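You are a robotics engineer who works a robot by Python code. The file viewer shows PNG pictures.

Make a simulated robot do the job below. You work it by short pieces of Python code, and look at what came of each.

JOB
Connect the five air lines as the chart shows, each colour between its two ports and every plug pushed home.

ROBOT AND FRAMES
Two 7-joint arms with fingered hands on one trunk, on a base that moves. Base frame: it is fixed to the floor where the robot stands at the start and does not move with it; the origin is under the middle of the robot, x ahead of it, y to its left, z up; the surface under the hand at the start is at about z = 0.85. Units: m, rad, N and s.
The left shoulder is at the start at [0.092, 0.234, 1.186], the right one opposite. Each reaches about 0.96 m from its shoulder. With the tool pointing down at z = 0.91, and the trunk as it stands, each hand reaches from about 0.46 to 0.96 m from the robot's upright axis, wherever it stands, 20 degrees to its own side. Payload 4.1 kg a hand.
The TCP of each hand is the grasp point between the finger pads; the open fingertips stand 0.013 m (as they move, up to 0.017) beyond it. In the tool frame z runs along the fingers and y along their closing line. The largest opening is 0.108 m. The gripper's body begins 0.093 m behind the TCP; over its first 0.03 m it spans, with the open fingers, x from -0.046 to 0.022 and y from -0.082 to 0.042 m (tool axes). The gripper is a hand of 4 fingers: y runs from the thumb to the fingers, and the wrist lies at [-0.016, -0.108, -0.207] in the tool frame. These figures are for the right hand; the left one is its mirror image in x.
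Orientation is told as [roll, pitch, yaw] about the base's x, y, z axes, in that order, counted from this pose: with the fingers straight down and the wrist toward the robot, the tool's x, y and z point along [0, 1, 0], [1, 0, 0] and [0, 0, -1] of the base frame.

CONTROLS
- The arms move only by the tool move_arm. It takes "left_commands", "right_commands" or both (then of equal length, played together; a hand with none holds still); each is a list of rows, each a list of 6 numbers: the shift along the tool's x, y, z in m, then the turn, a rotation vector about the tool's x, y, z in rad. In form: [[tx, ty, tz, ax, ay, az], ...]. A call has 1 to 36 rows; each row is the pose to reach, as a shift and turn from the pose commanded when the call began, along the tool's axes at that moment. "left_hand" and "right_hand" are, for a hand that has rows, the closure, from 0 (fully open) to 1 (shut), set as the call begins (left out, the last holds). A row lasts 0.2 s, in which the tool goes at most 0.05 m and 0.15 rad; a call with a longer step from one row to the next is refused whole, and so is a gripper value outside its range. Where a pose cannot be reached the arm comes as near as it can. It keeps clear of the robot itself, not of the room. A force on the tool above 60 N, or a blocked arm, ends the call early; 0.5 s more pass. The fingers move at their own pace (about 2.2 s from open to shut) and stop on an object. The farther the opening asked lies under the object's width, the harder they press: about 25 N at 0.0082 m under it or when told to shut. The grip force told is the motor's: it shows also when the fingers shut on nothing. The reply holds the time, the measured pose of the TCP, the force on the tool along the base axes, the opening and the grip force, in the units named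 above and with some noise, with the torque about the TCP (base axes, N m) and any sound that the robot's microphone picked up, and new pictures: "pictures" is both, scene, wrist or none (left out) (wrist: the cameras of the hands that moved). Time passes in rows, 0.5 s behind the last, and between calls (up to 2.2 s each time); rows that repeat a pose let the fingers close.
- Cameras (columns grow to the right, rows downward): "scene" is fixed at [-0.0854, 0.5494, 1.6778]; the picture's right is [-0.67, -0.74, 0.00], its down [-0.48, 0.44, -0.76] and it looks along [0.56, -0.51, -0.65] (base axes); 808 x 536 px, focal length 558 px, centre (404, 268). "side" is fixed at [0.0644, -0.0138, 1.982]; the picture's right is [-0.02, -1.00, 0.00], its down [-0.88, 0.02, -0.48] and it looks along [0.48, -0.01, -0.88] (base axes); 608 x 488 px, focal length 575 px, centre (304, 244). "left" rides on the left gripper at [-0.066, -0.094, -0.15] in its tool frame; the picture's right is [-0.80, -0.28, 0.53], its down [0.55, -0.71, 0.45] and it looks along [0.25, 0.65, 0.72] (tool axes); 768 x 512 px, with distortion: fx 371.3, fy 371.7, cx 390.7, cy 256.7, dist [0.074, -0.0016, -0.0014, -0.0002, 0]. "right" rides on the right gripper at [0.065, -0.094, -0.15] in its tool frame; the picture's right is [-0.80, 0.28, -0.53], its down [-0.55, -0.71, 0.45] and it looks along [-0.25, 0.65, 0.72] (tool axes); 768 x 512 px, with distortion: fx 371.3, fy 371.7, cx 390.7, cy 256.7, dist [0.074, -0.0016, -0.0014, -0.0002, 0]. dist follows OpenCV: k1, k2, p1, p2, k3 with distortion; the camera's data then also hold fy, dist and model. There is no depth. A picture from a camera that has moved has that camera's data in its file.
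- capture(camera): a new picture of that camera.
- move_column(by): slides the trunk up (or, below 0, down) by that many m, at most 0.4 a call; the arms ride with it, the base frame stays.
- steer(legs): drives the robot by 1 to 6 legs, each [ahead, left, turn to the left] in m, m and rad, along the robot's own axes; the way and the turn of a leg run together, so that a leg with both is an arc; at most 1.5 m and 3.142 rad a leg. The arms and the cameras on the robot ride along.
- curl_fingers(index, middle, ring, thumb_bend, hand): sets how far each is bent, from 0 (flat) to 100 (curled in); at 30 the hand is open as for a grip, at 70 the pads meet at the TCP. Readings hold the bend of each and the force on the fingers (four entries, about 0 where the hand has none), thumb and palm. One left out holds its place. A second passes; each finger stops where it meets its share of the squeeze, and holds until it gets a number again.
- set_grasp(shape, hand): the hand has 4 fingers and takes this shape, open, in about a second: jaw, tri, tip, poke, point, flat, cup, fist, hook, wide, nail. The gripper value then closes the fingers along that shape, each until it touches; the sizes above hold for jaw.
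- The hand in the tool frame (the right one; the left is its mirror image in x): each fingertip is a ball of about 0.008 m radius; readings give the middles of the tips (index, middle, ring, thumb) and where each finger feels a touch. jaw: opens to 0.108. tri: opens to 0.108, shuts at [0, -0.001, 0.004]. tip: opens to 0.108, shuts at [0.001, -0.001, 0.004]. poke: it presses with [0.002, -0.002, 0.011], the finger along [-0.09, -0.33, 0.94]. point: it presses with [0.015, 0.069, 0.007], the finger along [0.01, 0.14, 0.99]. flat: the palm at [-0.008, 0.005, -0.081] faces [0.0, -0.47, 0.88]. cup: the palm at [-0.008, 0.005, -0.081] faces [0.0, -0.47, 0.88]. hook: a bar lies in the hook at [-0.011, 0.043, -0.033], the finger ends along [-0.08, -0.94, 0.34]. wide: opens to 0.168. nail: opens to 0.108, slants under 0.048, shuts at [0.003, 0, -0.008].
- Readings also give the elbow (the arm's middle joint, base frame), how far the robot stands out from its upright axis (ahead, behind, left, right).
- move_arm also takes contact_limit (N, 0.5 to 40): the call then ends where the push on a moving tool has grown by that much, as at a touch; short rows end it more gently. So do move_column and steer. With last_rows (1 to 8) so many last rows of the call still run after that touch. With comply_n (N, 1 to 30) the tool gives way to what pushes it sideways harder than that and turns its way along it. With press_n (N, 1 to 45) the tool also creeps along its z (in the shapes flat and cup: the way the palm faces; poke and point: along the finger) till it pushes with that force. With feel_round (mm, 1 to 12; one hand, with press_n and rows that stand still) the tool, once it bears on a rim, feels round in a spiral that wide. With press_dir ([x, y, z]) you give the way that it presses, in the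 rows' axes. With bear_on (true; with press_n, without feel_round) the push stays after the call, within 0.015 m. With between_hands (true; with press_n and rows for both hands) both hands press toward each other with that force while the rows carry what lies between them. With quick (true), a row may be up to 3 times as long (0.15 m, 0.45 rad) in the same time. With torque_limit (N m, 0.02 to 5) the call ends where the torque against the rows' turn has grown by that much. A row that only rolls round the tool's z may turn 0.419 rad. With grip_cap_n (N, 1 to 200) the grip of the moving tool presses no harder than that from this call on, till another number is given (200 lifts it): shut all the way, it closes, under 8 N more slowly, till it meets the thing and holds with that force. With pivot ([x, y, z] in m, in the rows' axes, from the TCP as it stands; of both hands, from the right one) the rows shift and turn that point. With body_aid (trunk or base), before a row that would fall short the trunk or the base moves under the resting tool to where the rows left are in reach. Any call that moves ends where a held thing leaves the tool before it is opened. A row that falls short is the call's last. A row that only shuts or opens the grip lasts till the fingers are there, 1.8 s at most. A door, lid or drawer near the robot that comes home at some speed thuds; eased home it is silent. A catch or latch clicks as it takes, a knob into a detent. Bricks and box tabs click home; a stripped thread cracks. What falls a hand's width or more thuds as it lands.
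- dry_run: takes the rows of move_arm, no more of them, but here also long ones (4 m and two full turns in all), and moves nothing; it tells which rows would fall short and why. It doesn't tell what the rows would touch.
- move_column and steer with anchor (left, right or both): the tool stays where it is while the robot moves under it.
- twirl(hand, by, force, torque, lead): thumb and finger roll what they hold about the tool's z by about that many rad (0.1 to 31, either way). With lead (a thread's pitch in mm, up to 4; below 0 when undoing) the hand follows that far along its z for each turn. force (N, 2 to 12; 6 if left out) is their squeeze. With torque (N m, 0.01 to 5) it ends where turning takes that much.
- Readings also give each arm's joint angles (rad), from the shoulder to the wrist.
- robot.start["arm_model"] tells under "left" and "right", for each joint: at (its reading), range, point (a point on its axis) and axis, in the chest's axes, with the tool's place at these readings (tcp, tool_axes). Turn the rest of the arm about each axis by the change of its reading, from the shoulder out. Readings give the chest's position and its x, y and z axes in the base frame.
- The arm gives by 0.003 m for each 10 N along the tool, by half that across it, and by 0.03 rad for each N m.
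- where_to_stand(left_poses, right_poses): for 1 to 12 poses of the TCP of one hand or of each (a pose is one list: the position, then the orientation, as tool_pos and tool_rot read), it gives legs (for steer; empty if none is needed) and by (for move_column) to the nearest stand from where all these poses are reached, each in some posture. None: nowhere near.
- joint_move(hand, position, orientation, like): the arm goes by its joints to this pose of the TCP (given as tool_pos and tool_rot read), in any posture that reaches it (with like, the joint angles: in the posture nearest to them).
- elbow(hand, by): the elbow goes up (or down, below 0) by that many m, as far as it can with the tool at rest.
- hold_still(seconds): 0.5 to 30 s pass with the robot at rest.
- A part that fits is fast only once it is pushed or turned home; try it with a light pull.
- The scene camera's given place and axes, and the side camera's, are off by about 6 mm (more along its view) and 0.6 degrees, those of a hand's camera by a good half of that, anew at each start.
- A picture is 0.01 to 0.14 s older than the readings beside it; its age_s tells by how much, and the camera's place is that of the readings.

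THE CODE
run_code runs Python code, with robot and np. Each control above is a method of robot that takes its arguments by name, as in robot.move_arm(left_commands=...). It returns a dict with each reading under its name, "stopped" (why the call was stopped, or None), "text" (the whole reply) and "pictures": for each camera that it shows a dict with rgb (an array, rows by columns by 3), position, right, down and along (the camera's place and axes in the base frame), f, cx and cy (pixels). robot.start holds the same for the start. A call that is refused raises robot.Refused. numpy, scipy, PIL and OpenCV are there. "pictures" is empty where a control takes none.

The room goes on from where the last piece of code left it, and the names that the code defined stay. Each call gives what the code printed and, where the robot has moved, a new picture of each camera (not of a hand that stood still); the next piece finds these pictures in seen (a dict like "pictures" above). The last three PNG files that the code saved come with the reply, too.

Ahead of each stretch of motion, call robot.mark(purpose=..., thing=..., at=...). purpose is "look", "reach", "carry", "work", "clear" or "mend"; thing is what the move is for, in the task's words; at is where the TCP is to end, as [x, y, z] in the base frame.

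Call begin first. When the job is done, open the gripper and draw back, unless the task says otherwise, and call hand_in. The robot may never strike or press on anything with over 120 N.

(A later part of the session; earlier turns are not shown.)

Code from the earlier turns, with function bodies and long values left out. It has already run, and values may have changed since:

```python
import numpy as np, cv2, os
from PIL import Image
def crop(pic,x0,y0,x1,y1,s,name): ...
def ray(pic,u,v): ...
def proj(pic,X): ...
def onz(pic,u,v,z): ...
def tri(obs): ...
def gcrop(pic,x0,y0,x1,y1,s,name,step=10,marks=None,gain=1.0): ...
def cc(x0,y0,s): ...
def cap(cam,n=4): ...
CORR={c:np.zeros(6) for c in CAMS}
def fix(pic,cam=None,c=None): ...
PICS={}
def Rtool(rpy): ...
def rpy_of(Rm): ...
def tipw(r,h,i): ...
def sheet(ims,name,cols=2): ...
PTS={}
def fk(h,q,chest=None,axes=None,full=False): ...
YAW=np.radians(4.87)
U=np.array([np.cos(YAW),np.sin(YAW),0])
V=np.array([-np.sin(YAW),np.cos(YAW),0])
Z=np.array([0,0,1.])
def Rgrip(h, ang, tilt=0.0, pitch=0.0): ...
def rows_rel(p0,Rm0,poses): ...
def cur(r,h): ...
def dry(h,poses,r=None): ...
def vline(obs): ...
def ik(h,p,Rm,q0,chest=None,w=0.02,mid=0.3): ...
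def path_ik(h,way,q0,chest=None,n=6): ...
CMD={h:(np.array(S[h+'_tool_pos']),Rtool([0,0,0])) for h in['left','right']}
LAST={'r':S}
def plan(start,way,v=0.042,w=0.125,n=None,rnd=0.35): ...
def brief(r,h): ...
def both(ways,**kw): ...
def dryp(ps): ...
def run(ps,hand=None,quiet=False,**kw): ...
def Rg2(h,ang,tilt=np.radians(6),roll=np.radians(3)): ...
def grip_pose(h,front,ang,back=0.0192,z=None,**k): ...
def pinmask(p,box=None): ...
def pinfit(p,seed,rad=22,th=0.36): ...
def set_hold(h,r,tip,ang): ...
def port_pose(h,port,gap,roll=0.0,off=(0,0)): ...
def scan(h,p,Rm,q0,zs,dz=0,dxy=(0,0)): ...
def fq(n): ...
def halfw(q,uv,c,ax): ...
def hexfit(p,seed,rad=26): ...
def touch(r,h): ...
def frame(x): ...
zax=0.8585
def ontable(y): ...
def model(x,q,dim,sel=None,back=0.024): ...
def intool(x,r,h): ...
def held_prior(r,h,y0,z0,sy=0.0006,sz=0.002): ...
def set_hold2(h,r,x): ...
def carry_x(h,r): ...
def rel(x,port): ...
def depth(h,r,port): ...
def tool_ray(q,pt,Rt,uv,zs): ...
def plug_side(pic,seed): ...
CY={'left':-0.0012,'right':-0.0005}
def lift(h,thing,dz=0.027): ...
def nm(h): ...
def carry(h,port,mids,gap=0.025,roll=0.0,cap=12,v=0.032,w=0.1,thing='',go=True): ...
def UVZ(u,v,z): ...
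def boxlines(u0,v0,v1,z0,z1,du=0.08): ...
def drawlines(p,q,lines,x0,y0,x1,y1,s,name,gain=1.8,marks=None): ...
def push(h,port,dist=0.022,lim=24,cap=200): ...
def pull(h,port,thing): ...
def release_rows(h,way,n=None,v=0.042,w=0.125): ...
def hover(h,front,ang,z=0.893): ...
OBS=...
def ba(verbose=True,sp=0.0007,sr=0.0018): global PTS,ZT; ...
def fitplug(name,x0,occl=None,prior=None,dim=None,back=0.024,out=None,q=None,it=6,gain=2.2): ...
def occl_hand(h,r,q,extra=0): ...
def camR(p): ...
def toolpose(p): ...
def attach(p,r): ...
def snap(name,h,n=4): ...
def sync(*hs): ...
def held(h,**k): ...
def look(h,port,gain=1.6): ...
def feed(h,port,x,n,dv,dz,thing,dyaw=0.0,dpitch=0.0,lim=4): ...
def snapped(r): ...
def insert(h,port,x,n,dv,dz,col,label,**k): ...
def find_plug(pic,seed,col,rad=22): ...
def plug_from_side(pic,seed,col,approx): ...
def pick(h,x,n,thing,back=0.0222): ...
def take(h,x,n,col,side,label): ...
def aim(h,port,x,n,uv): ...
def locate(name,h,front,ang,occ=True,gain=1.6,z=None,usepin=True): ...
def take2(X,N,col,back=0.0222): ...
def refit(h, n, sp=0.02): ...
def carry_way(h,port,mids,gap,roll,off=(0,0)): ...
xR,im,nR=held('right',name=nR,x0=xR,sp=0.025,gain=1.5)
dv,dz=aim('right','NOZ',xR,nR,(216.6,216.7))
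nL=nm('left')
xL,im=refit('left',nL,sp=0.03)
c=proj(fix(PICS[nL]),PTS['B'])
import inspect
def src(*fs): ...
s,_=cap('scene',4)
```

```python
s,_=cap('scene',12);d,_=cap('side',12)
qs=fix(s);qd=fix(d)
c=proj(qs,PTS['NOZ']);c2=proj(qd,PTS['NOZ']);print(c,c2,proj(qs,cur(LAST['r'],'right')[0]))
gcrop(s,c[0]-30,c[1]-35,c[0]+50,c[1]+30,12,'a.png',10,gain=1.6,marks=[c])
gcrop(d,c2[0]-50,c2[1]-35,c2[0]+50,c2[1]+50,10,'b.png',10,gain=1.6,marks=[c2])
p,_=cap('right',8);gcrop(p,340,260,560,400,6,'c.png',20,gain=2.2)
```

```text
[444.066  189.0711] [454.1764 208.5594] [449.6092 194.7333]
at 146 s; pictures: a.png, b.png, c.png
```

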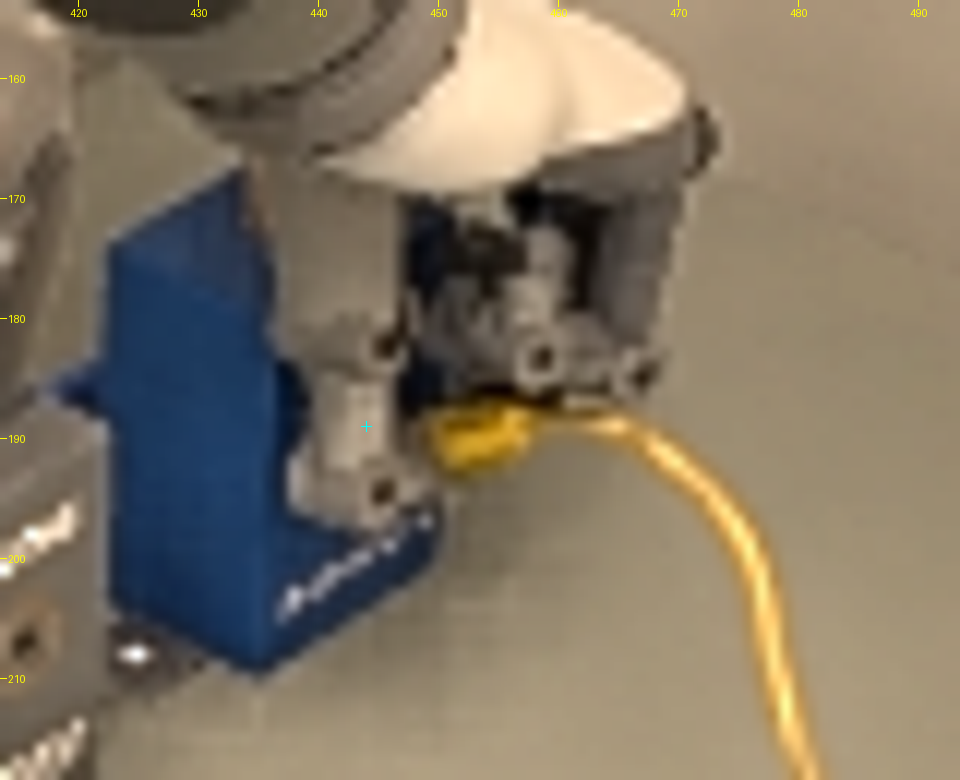

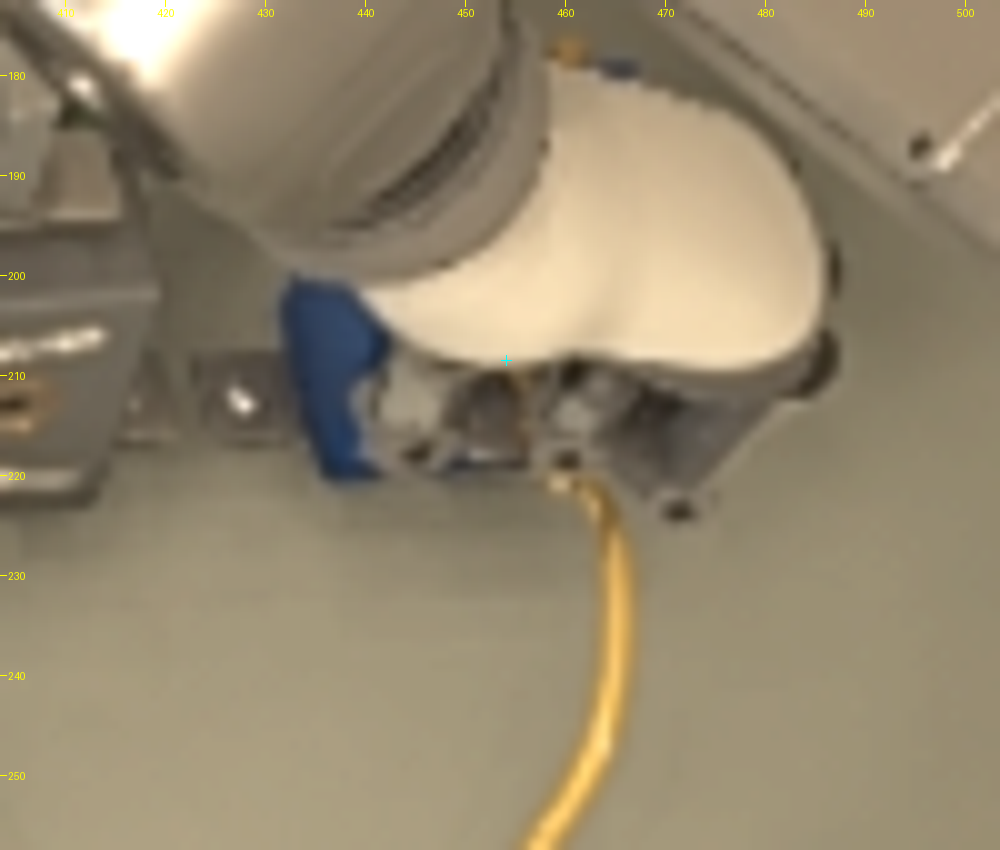

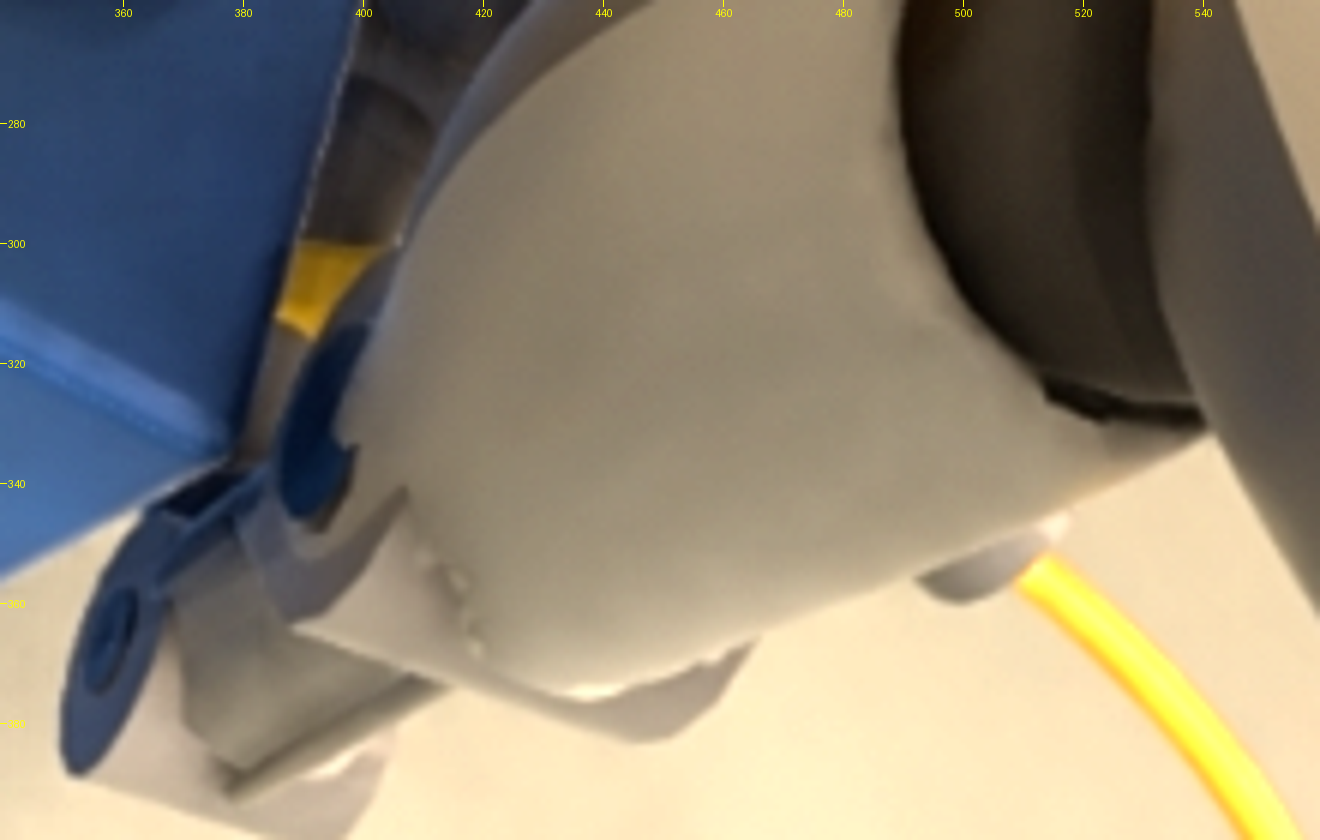

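```python
h='right';p0,Rs=CMD[h]
Rg=Rgrip(h,YAW-0.12,0.0)
pf=np.array([0.648,-0.371,0.866])
rows=[(p0-U*0.003,Rs),(p0-U*0.007,Rs),(p0-U*0.012,Rs)]
rows+=plan(rows[-1],[(p0-U*0.04-Z*0.012,Rs),(pf,Rg)],v=0.014)
robot.mark(purpose='mend',thing='yellow air line plug that turned in the fingers',at=pf.tolist())
r=run({h:rows},hand={h:1.0},grip_cap_n=12);print(len(rows),touch(r,h),r['right_fingertips'])
n=nm(h);p=snap(n,h);print(n)
gcrop(p,290,220,530,400,6,'a.png',20,gain=1.7)
s,_=cap('scene',6);qs=fix(s);c=proj(qs,cur(r,h)[0]);gcrop(s,c[0]-45,c[1]-35,c[0]+45,c[1]+35,10,'b.png',10,gain=1.5,marks=[c])
```

```text
right t 148.1 pos [ 0.6479 -0.3707  0.8659] rpy [ -0.3  -0.1 -91.6] err mm [-0.1  0.3 -0.1] rot err [-0.11  0.29  0.45] F [-1.0, 0.0, 0.4] T [0.03, -0.04, 0.0] w 0.0041 g 12.4
   q [1.599, 0.972, -1.909, 1.372, -1.742, 1.501, -0.813] elbow [0.4099, -0.4367, 1.2493] ff [9.9, 0.1, 0.0, 0.0, 10.0, 0.0]
   tips [[0.0032, 0.0091, -0.0082], [-0.0091, -0.0028, -0.063], [-0.0269, -0.0052, -0.0706], [0.002, -0.0081, -0.0095]] stopped: None
    ["right joints allow a turn about the tool's z of: [4.189, -1.571]"]
10 [[0.0033, 0.0094, -0.007], None, None, [0.0012, -0.0052, -0.0089]] [[0.0032, 0.0091, -0.0082], [-0.0091, -0.0028, -0.063], [-0.0269, -0.0052, -0.0706], [0.002, -0.0081, -0.0095]]
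R46
at 148 s; pictures: scene, right, side, a.png, b.png
```

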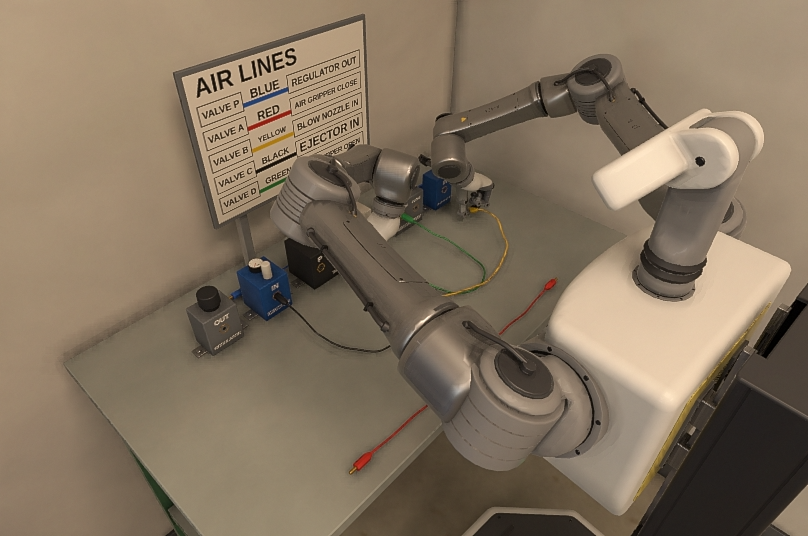

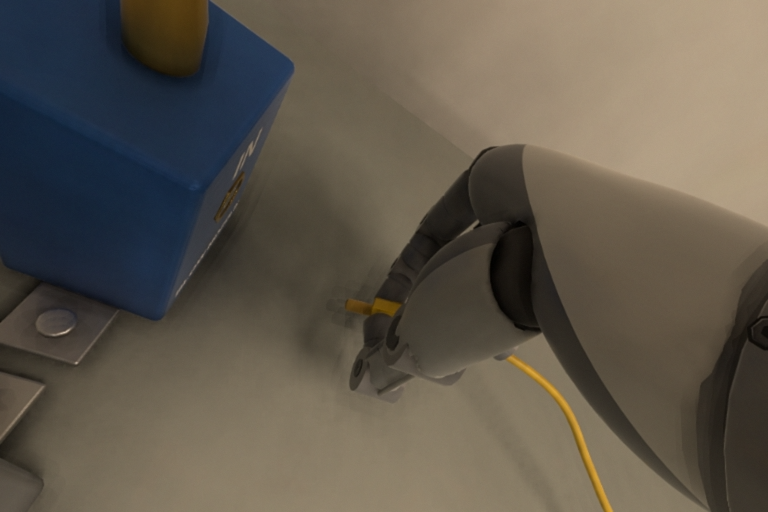

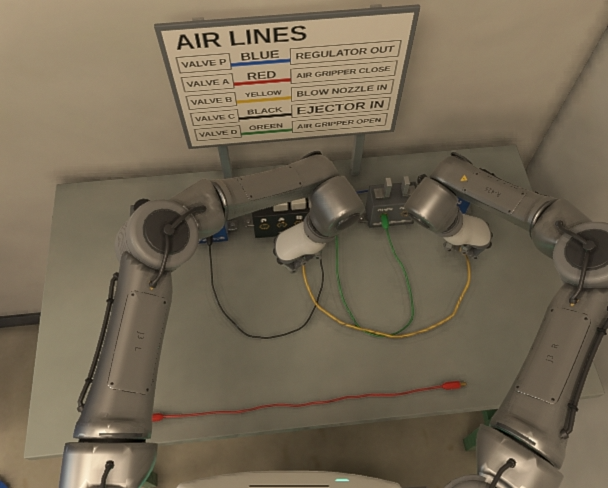

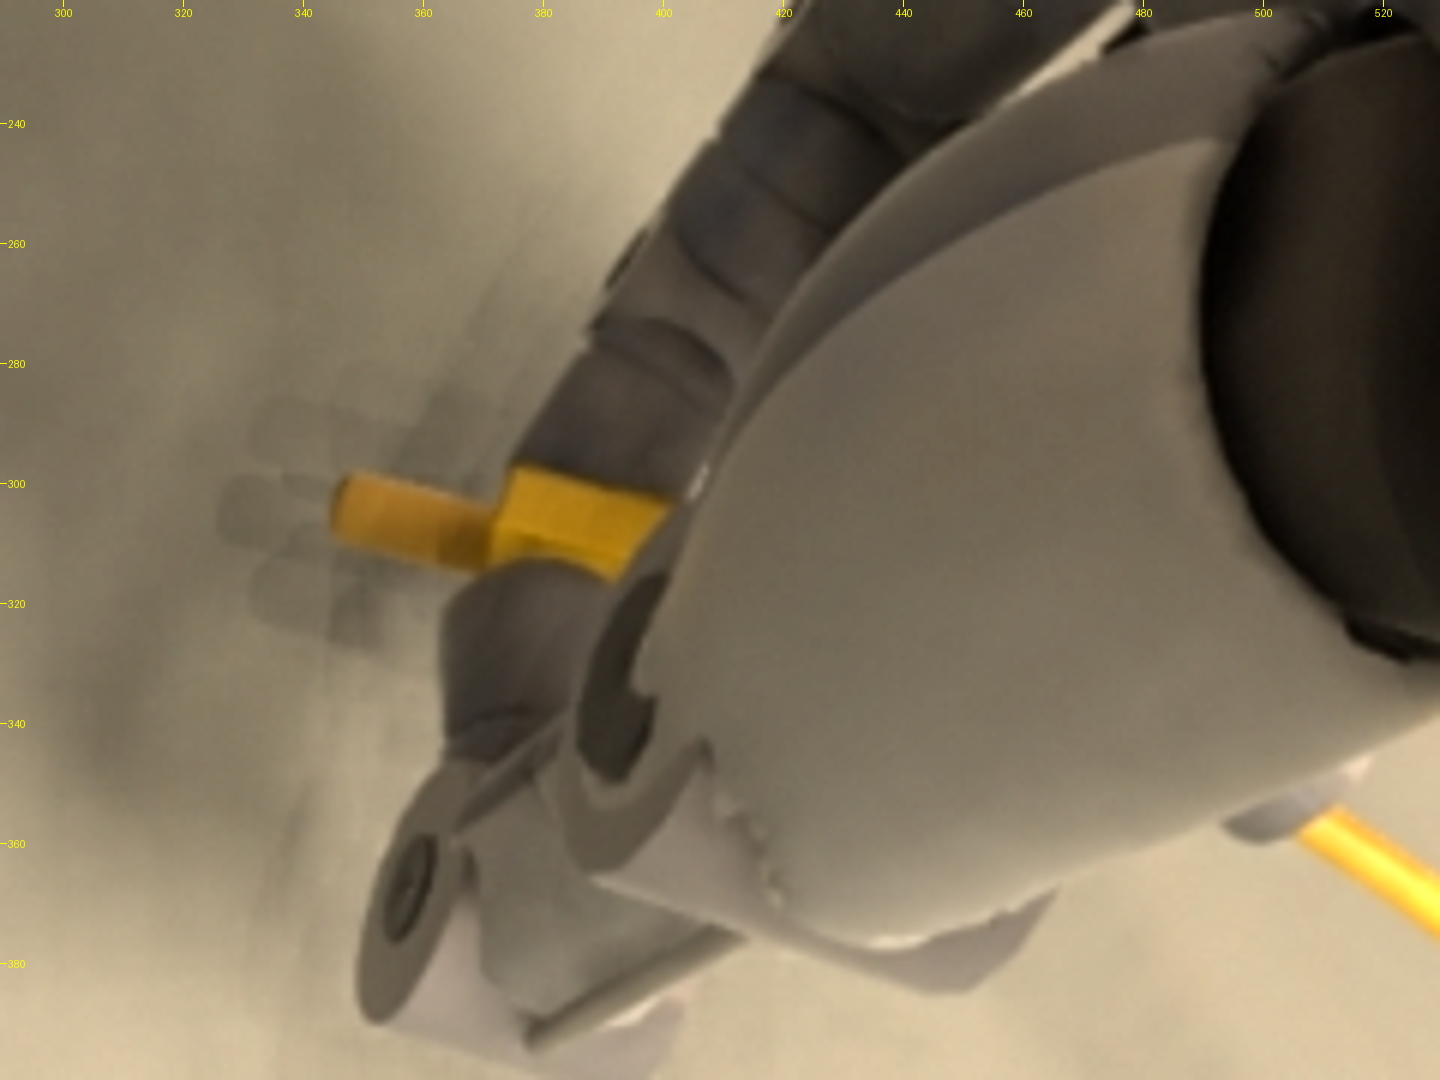

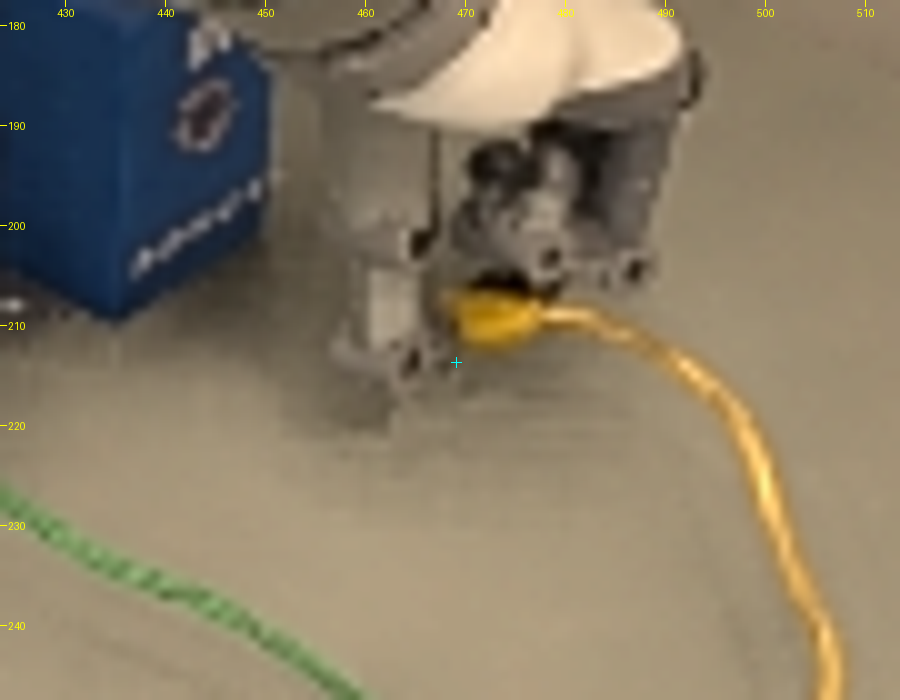

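```python
h='right';p0,Rs=CMD[h]
robot.mark(purpose='mend',thing='set the yellow plug down to grip it anew',at=[float(p0[0]),float(p0[1]),0.853])
r=run({h:[(p0-Z*s,Rs) for s in (0.004,0.008,0.011,0.013,0.015)]},contact_limit=2.5)
p1=CMD[h][0].copy();p1[2]=max(p1[2],0.852)+0.001
r=run({h:[(p1,Rs)]*3},hand={h:0.76})
n=nm(h);p=snap(n,h);print(n,touch(r,h))
gcrop(p,290,220,530,400,6,'a.png',20,gain=1.7)
s,_=cap('scene',6);qs=fix(s);c=proj(qs,cur(r,h)[0]);gcrop(s,c[0]-45,c[1]-35,c[0]+45,c[1]+35,10,'b.png',10,gain=1.5,marks=[c])
```

```text
right t 149.6 pos [ 0.6471 -0.3721  0.8531] rpy [ -0.3  -0.1 -91.6] err mm [-0.9 -1.1  2.1] rot err [-0.11  0.29  0.45] F [-2.2, 0.6, 1.3] T [0.02, -0.05, 0.01] w 0.0041 g 11.9
   q [1.576, 0.96, -1.911, 1.365, -1.752, 1.485, -0.801] elbow [0.4113, -0.4352, 1.2416] ff [9.7, 0.0, 0.0, 0.1, 10.5, 0.0]
   tips [[0.0032, 0.0091, -0.0082], [-0.0091, -0.0028, -0.063], [-0.0269, -0.0052, -0.0706], [0.002, -0.0081, -0.0095]] stopped: None
    ["right joints allow a turn about the tool's z of: [4.189, -1.745]"]
right t 150.7 pos [ 0.6484 -0.3724  0.8528] rpy [ -0.4  -0.1 -91.6] err mm [ 0.4 -1.4 -0.2] rot err [-0.1   0.4   0.45] F [0.0, -0.7, -0.3] T [-0.01, 0.0, 0.0] w 0.0255 g 0.1
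   q [1.578, 0.96, -1.911, 1.365, -1.751, 1.489, -0.801] elbow [0.4111, -0.4371, 1.2407] ff [0.1, 0.0, 0.0, 0.1, 0.1, 0.1]
   tips [[0.0017, 0.0205, -0.0075], [-0.0088, -0.0032, -0.0584], [-0.0276, -0.0068, -0.0663], [-0.0007, -0.0192, -0.0088]] stopped: None
    ["right joints allow a turn about the tool's z of: [4.189, -1.745]"]
R47 None
at 151 s; pictures: scene, right, side, a.png, b.png
```

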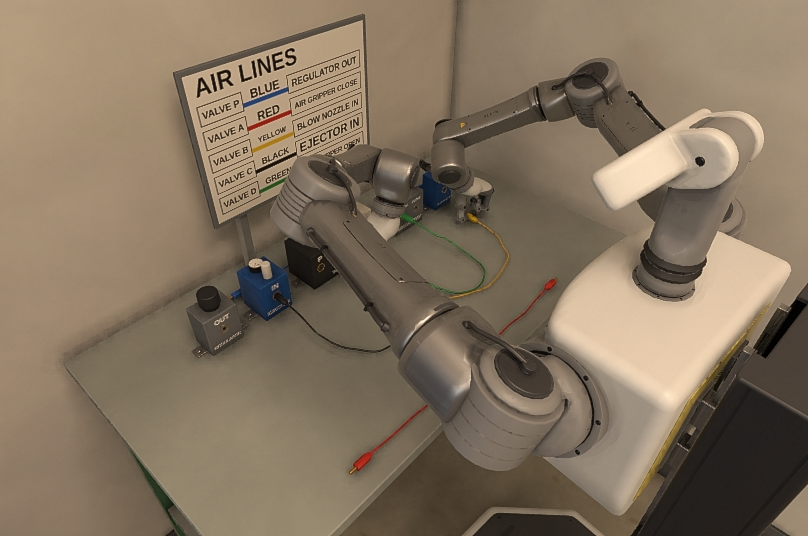

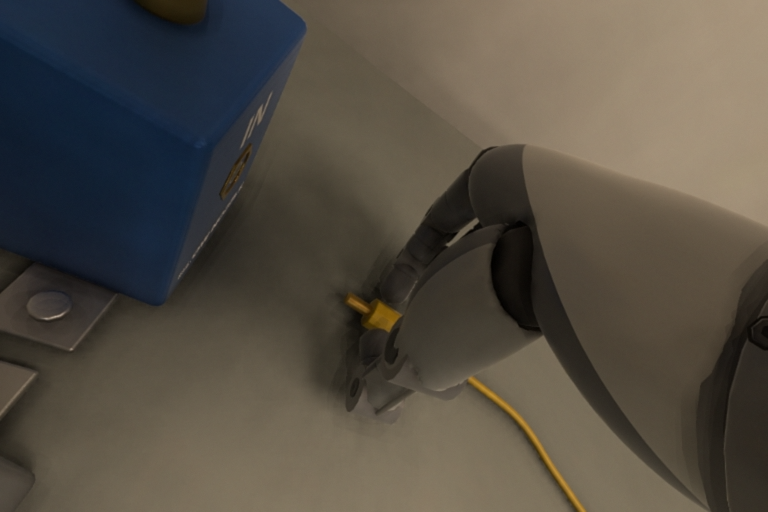

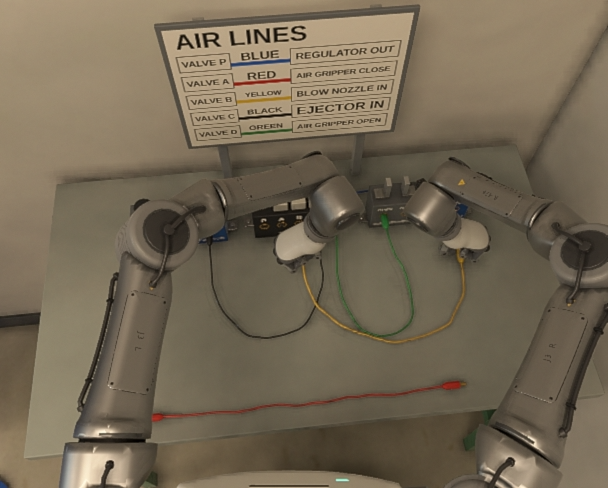

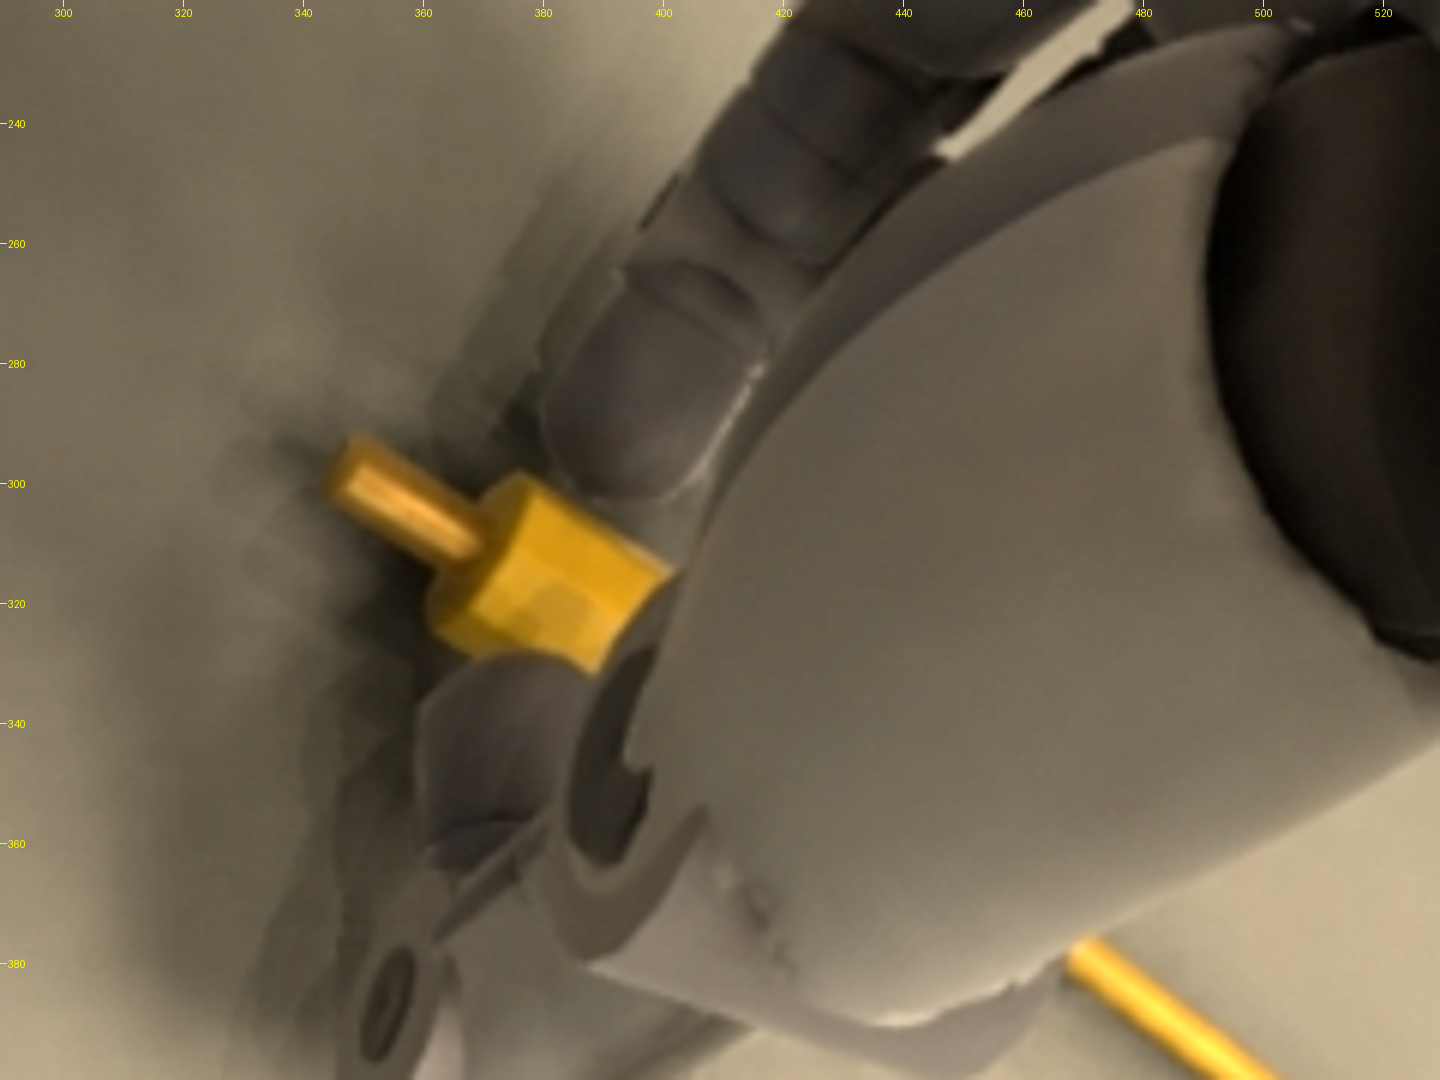

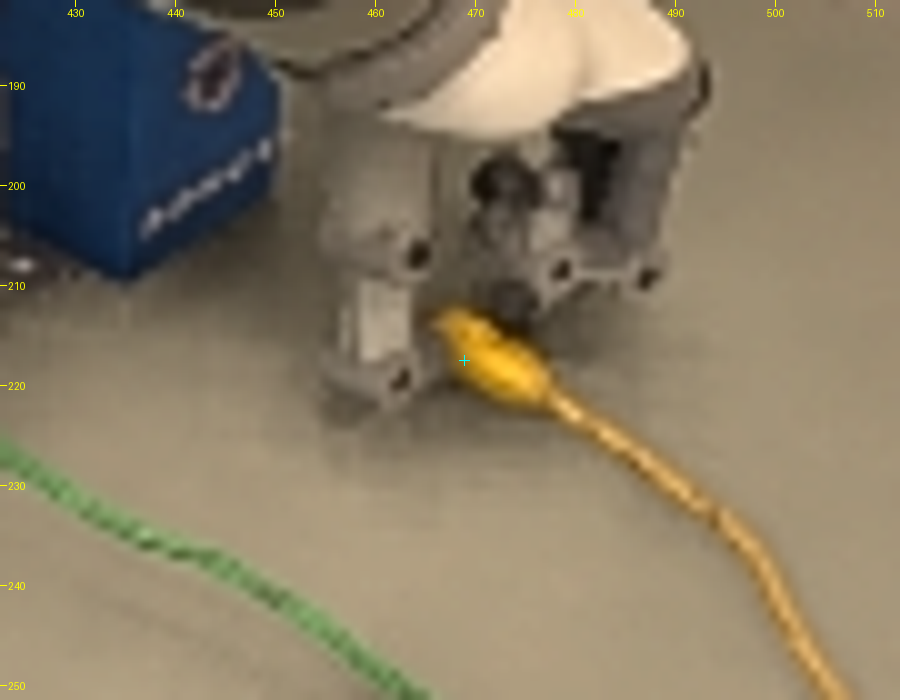

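```python
h='right';n='R47';q=fix(PICS[n])
fr=onz(q,370,311.5,zax);tp=onz(q,347,296.5,zax);ang=np.arctan2(*(tp-fr)[[1,0]]);print(fr,tp,np.degrees(ang))
xR,im=locate(n,h,fr,ang,usepin=False);nR=n
ims=[im]
for k in ['R41','R42','R46','R47']:
    qq=fix(PICS[k]);c=proj(qq,PTS['NOZ']);print(k,c,cur(PICS[k]['r'],h)[0])
    ims.append(gcrop(PICS[k],c[0]-35,c[1]-35,c[0]+35,c[1]+35,8,None,10,gain=2.4,marks=[c]))
sheet(ims,'a.png',3)
```

```text
[ 0.6572 -0.3706  0.8585] [ 0.6707 -0.3712  0.8585] -2.4552349506505537
R47 front [ 0.6575 -0.3706  0.8585] yaw/pitch/roll [-1.7  0.   0.9] sd [0.1 0.1 0.1] [0.8 0.2 1.6] n 69 rms 0.66
in tool (array([ 0.0098, -0.0005, -0.0064]), array([ 1.    ,  0.001 , -0.0057]))
R41 [-5215.3141 49608.8275] [ 0.4168 -0.453   0.8759]
Traceback (most recent call last):
  File "code79", line 7, in <module>
    ims.append(gcrop(PICS[k],c[0]-35,c[1]-35,c[0]+35,c[1]+35,8,None,10,gain=2.4,marks=[c]))
               ~~~~~^^^^^^^^^^^^^^^^^^^^^^^^^^^^^^^^^^^^^^^^^^^^^^^^^^^^^^^^^^^^^^^^^^^^^^
  File "code2", line 34, in gcrop
    im=Image.fromarray(a).resize(((x1-x0)*s,(y1-y0)*s),Image.BICUBIC)
ValueError: height and width must be > 0
at 151 s; pictures: none, as the robot has not moved
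```

```python
ims=[]
for k in ['R42','R46','R47']:
    qq=fix(PICS[k]);c=proj(qq,PTS['NOZ']);print(k,c,cur(PICS[k]['r'],h)[0],qq['position'])
    th=np.linspace(0,2*np.pi,13)[:-1]
    ims.append(gcrop(PICS[k],c[0]-25,c[1]-35,c[0]+25,c[1]+35,11,None,10,gain=2.6,marks=[c]))
sheet(ims,'a.png',3);im.save('b.png')
print(CORR)
```

```text
R42 [219.9053 220.4486] [ 0.6452 -0.3711  0.8968] [ 0.6958 -0.2717  1.0494]
R46 [233.1361 196.3338] [ 0.648  -0.3706  0.866 ] [ 0.7122 -0.2772  1.0173]
R47 [242.5241 171.6819] [ 0.6477 -0.3708  0.8522] [ 0.7119 -0.2772  1.0034]
{'scene': array([ 0.0043, -0.0094, -0.0065, -0.0017,  0.0108, -0.0016]), 'side': array([ 0.0027, -0.0013,  0.0057, -0.0046,  0.002 ,  0.0009]), 'left': array([-0.0019, -0.002 ,  0.0061,  0.0057, -0.0055, -0.0016]), 'right': array([ 0.0049,  0.0022, -0.0011, -0.001 ,  0.0007,  0.0017])}
at 151 s; pictures: a.png, b.png
```

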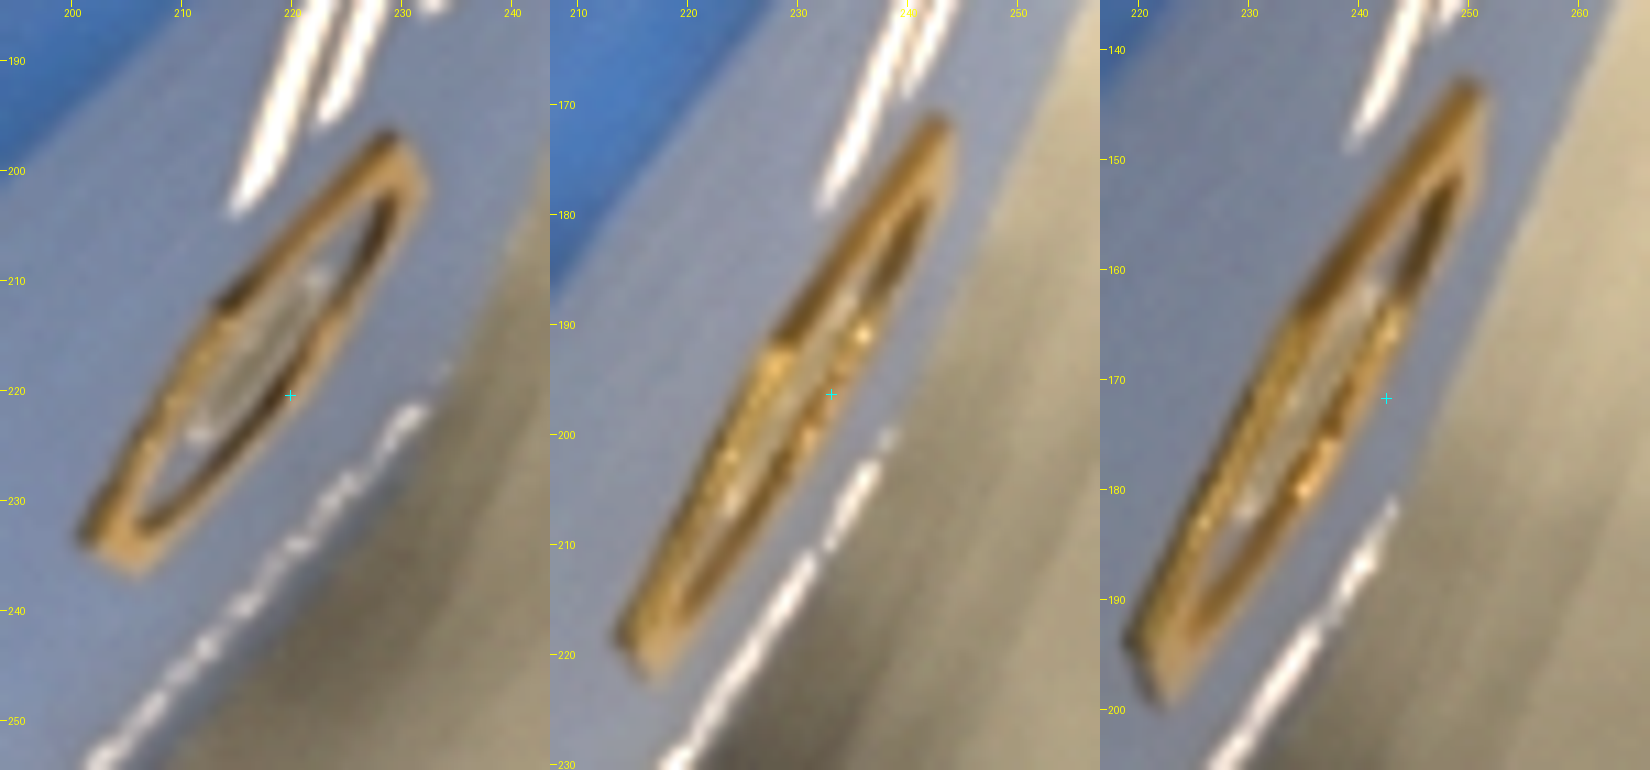

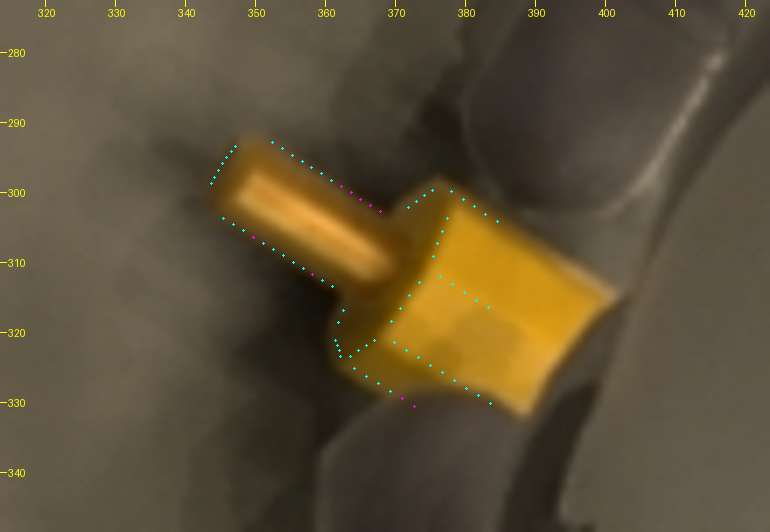

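```python
obs=[(fix(PICS['R42']),217.6,216.9),(fix(PICS['R46']),230.0,196.8),(fix(PICS['R47']),237.0,171.3)]
X,res=tri(obs);e=X-PTS['NOZ'];print(X,res,e@U,e@V,e[2])
for o in obs:
    e=onz(*o,PTS['NOZ'][2])-PTS['NOZ'];print(round(e@U*1e3,1),round(e@V*1e3,1))
h='right';CMD[h]=cur(PICS[nR]['r'],h);c,a,_,_=frame(xR);Rg=Rgrip(h,xR[3],0.0)
pg=c-a*0.0218-Rg[:,1]*CY[h];pg[2]=0.8505;print(CY,pg,CMD[h][0])
p0=CMD[h][0]
robot.mark(purpose='mend',thing='grip the yellow plug anew',at=pg.tolist())
rows=[(np.r_[p0[:2]*0.6+pg[:2]*0.4,0.8542],Rg),(np.r_[p0[:2]*0.15+pg[:2]*0.85,0.8542],Rg),(np.r_[pg[:2],0.853],Rg),(np.r_[pg[:2],0.8515],Rg),(pg,Rg)]
r=run({h:rows},contact_limit=3)
r=run({h:[CMD[h]]*4},hand={h:1.0},press_n=3,grip_cap_n=5);print(touch(r,h))
if r[h+'_width']>0.006:
    r=lift(h,'yellow air line plug to BLOW NOZZLE IN')
    n=nm(h);p=snap(n,h);xR,im=refit(h,n);set_hold2(h,p['r'],xR);im.save('b.png');nR=n
```

```text
[ 0.7339 -0.3662  0.8978] [0.0008, 0.0008, 0.0002] 0.0020035115994537327 -0.0036631417337583396 -0.005260280046510246
1.6 -0.9
0.7 0.8
1.3 1.0
{'left': -0.0012, 'right': -0.0006} [ 0.6357 -0.3705  0.8505] [ 0.6477 -0.3708  0.8522]
right t 152.2 pos [ 0.6355 -0.3713  0.8531] rpy [  0.    0.2 -92. ] err mm [-0.2 -0.8  2.6] rot err [ 0.17 -0.01 -0.3 ] F [-0.1, -0.7, 0.4] T [-0.02, 0.02, -0.02] w 0.0268 g 0.0
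   q [1.58, 0.979, -1.911, 1.412, -1.754, 1.489, -0.768] elbow [0.4092, -0.4443, 1.2473] ff [0.1, 0.0, 0.0, 0.0, 0.0, 0.1]
   tips [[0.0021, 0.0217, -0.0071], [-0.0088, -0.0042, -0.0513], [-0.0265, -0.0077, -0.0603], [0.0004, -0.021, -0.0088]] stopped: None
    ["right joints allow a turn about the tool's z of: [4.189, -1.745]"]
right t 154.9 pos [ 0.6359 -0.37    0.8512] rpy [  0.1   0.2 -92. ] err mm [0. 0. 0.] rot err [ 0.17 -0.06 -0.3 ] F [-0.7, 0.4, 3.3] T [-0.03, -0.06, -0.01] w 0.0096 g 4.8
   q [1.578, 0.977, -1.911, 1.41, -1.756, 1.487, -0.766] elbow [0.4048, -0.4438, 1.2415] ff [6.9, 0.0, 0.1, 0.0, 5.6, 0.0]
   tips [[0.003, 0.0123, -0.0072], [-0.0093, -0.0033, -0.0607], [-0.0274, -0.0053, -0.0694], [0.0, -0.0124, -0.0095]] stopped: None
    ["right joints allow a turn about the tool's z of: [4.189, -1.745]"]
[[0.0023, 0.007, -0.0059], None, None, [0.0009, -0.0069, -0.009]]
right t 156.2 pos [ 0.6362 -0.3707  0.8771] rpy [  0.    0.2 -92. ] err mm [ 0.3 -0.7 -1.1] rot err [0.06 0.06 0.  ] F [0.2, 0.7, -0.6] T [0.01, 0.02, 0.02] w 0.0091 g 5.2
   q [1.618, 1.005, -1.902, 1.436, -1.74, 1.524, -0.784] elbow [0.4035, -0.4482, 1.2591] ff [5.1, 0.1, 0.0, 0.0, 5.1, 0.0]
   tips [[0.003, 0.0123, -0.0072], [-0.0093, -0.0033, -0.0607], [-0.0274, -0.0053, -0.0694], [0.0, -0.0124, -0.0095]] stopped: None
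    ["right joints allow a turn about the tool's z of: [4.189, -1.745]"]
[[0.0029, 0.0066, -0.0067], None, None, [0.0011, -0.0075, -0.0085]]
R48 front [ 0.6574 -0.3694  0.8857] yaw/pitch/roll [-1.4  1.5  1.9] sd [0.2 0.5 0.7] [0.8 1.1 1.3] n 88 rms 0.54 z0 -0.0076
in tool (array([ 0.0213, -0.0021, -0.0077]), array([ 0.9995, -0.0102, -0.0285]), array([ 0.002 , -0.0019, -0.0072]), np.float64(0.019332553868835315))
hold tip [ 0.0353 -0.0022 -0.0081] ax [ 0.9995 -0.0102 -0.0285]
at 156 s; pictures: scene, right, side, b.png
```

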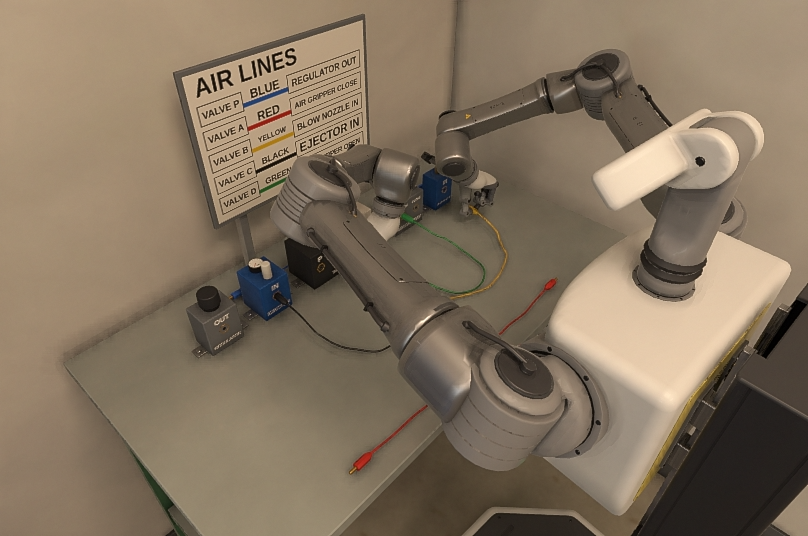

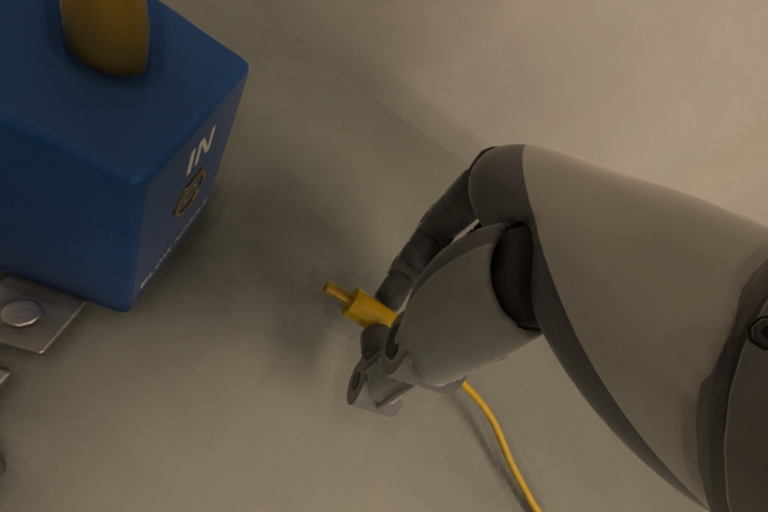

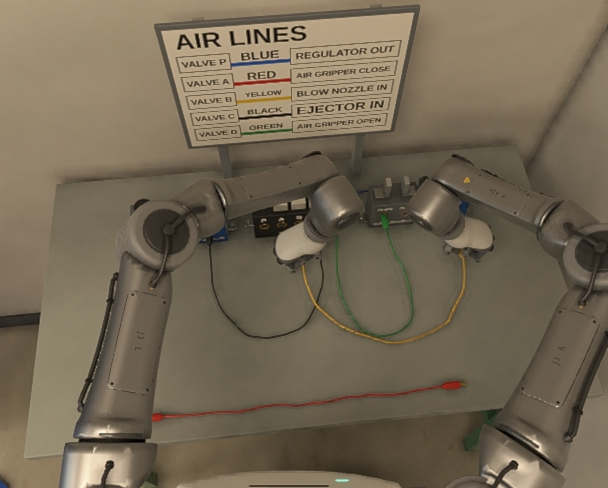

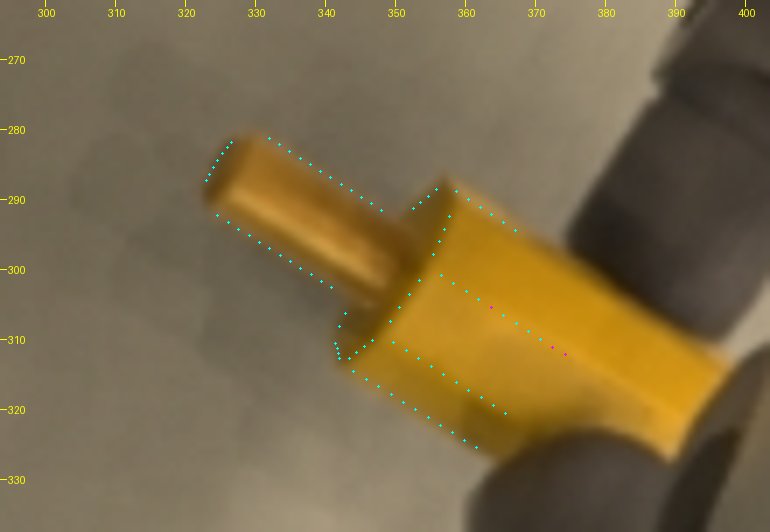

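```python
for k,p in PICS.items():
    try:
        q=fix(p);c=proj(q,PTS['NOZ']);d=(PTS['NOZ']-q['position']);ok=d@q['along']>0 and 0<c[0]<p['rgb'].shape[1] and 0<c[1]<p['rgb'].shape[0] and d@U>0
        if ok: print(k,p['cam'],c.round(1),q['position'].round(3),round(np.linalg.norm(d),3))
    except Exception as e: print(k,'err',e)
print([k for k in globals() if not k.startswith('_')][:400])
```

```text
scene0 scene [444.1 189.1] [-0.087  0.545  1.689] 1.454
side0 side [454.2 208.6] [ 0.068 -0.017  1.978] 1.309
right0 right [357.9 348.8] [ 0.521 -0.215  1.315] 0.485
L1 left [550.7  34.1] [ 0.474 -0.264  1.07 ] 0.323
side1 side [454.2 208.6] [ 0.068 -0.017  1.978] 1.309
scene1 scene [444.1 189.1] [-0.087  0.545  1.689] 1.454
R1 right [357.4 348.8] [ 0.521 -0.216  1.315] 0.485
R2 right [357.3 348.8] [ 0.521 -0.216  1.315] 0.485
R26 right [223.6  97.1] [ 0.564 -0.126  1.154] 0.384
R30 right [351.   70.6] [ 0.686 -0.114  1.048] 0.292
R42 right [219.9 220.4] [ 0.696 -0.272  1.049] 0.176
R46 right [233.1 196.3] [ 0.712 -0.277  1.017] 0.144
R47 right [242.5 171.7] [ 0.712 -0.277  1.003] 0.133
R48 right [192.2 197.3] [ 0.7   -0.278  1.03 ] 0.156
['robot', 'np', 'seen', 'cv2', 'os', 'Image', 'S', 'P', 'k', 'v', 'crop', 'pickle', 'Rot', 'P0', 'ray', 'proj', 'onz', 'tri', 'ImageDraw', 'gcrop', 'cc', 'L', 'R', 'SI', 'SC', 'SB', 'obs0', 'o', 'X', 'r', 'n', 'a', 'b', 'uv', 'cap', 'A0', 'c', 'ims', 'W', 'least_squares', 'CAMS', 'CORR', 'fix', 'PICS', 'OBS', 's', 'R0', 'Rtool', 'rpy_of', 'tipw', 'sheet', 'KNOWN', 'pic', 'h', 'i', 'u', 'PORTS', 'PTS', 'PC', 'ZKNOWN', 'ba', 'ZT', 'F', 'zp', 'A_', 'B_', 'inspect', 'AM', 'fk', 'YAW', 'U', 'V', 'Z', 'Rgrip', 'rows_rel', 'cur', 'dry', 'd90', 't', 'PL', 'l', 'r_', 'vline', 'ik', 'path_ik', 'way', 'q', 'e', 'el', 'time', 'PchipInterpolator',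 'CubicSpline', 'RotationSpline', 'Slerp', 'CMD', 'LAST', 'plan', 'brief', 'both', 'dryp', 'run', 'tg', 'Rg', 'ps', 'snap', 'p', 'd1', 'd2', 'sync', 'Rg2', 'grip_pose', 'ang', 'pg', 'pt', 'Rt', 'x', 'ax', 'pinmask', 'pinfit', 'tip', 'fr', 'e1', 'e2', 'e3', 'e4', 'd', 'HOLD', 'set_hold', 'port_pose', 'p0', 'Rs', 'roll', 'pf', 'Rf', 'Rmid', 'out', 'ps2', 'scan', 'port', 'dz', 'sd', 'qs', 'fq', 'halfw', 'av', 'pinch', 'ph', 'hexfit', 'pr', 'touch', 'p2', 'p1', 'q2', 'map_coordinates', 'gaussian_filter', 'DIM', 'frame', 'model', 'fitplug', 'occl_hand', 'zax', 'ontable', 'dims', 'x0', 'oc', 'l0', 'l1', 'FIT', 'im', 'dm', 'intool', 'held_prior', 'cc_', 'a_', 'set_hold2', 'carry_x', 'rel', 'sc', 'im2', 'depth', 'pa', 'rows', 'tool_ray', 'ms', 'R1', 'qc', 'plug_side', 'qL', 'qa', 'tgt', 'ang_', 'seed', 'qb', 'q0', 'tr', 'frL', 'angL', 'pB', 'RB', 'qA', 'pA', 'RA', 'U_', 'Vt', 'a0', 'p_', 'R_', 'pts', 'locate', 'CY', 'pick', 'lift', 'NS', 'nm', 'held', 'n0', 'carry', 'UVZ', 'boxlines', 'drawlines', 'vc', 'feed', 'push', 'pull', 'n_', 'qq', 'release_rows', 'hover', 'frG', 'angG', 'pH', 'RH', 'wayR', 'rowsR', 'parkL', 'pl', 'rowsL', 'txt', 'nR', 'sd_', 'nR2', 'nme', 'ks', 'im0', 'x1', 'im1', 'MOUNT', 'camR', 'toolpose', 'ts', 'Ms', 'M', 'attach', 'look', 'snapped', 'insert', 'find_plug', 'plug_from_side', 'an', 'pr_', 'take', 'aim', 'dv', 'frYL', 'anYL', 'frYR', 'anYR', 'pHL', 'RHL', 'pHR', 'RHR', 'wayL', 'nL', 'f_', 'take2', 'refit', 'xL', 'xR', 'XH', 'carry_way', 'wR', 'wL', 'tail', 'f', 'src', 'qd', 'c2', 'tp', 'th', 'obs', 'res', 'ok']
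at 156 s; pictures: none, as the robot has not moved
```

```python
ims=[];ob={}
for k,rad in [('L1',18),('R1',14),('R26',16),('R30',20),('R42',34),('R46',38),('R47',42),('R48',38),('scene1',7),('side1',8)]:
    p=PICS[k];q=fix(p);c=proj(q,PTS['NOZ'])
    try: u=hexfit(p,c,rad)
    except Exception as e: u=c;print(k,'fail')
    ob[k]=u;e=onz(q,*u,PTS['NOZ'][2])-PTS['NOZ'];print(k,c.round(1),u.round(1),round(e@U*1e3,1),round(e@V*1e3,1))
    s=max(1,int(400/(2*rad)));ims.append(gcrop(p,c[0]-rad,c[1]-rad,c[0]+rad,c[1]+rad,s,None,10,gain=2.0,marks=[u]))
sheet(ims,'a.png',4)
print(OBS.get('NOZ') if isinstance(OBS,dict) else type(OBS))
```

```text
L1 [550.7  34.1] [551.1  34.1] -0.2 -0.1
R1 [357.4 348.8] [360.9 345.1] 6.6 -3.2
R26 [223.6  97.1] [225.   96.8] -0.2 -1.3
R30 [351.   70.6] [350.3  69.1] 0.9 -0.9
R42 [219.9 220.4] [216.9 216.9] 1.8 -0.7
R46 [233.1 196.3] [229.4 196.9] 0.9 1.0
R47 [242.5 171.7] [235.9 171.2] 1.6 1.2
R48 [192.2 197.3] [189.6 192.5] 1.6 -1.3
scene1 [444.1 189.1] [444.1 186.9] 6.4 -7.9
side1 [454.2 208.6] [457.9 207.5] 2.0 -8.7
<class 'list'>
at 156 s; pictures: a.png
```

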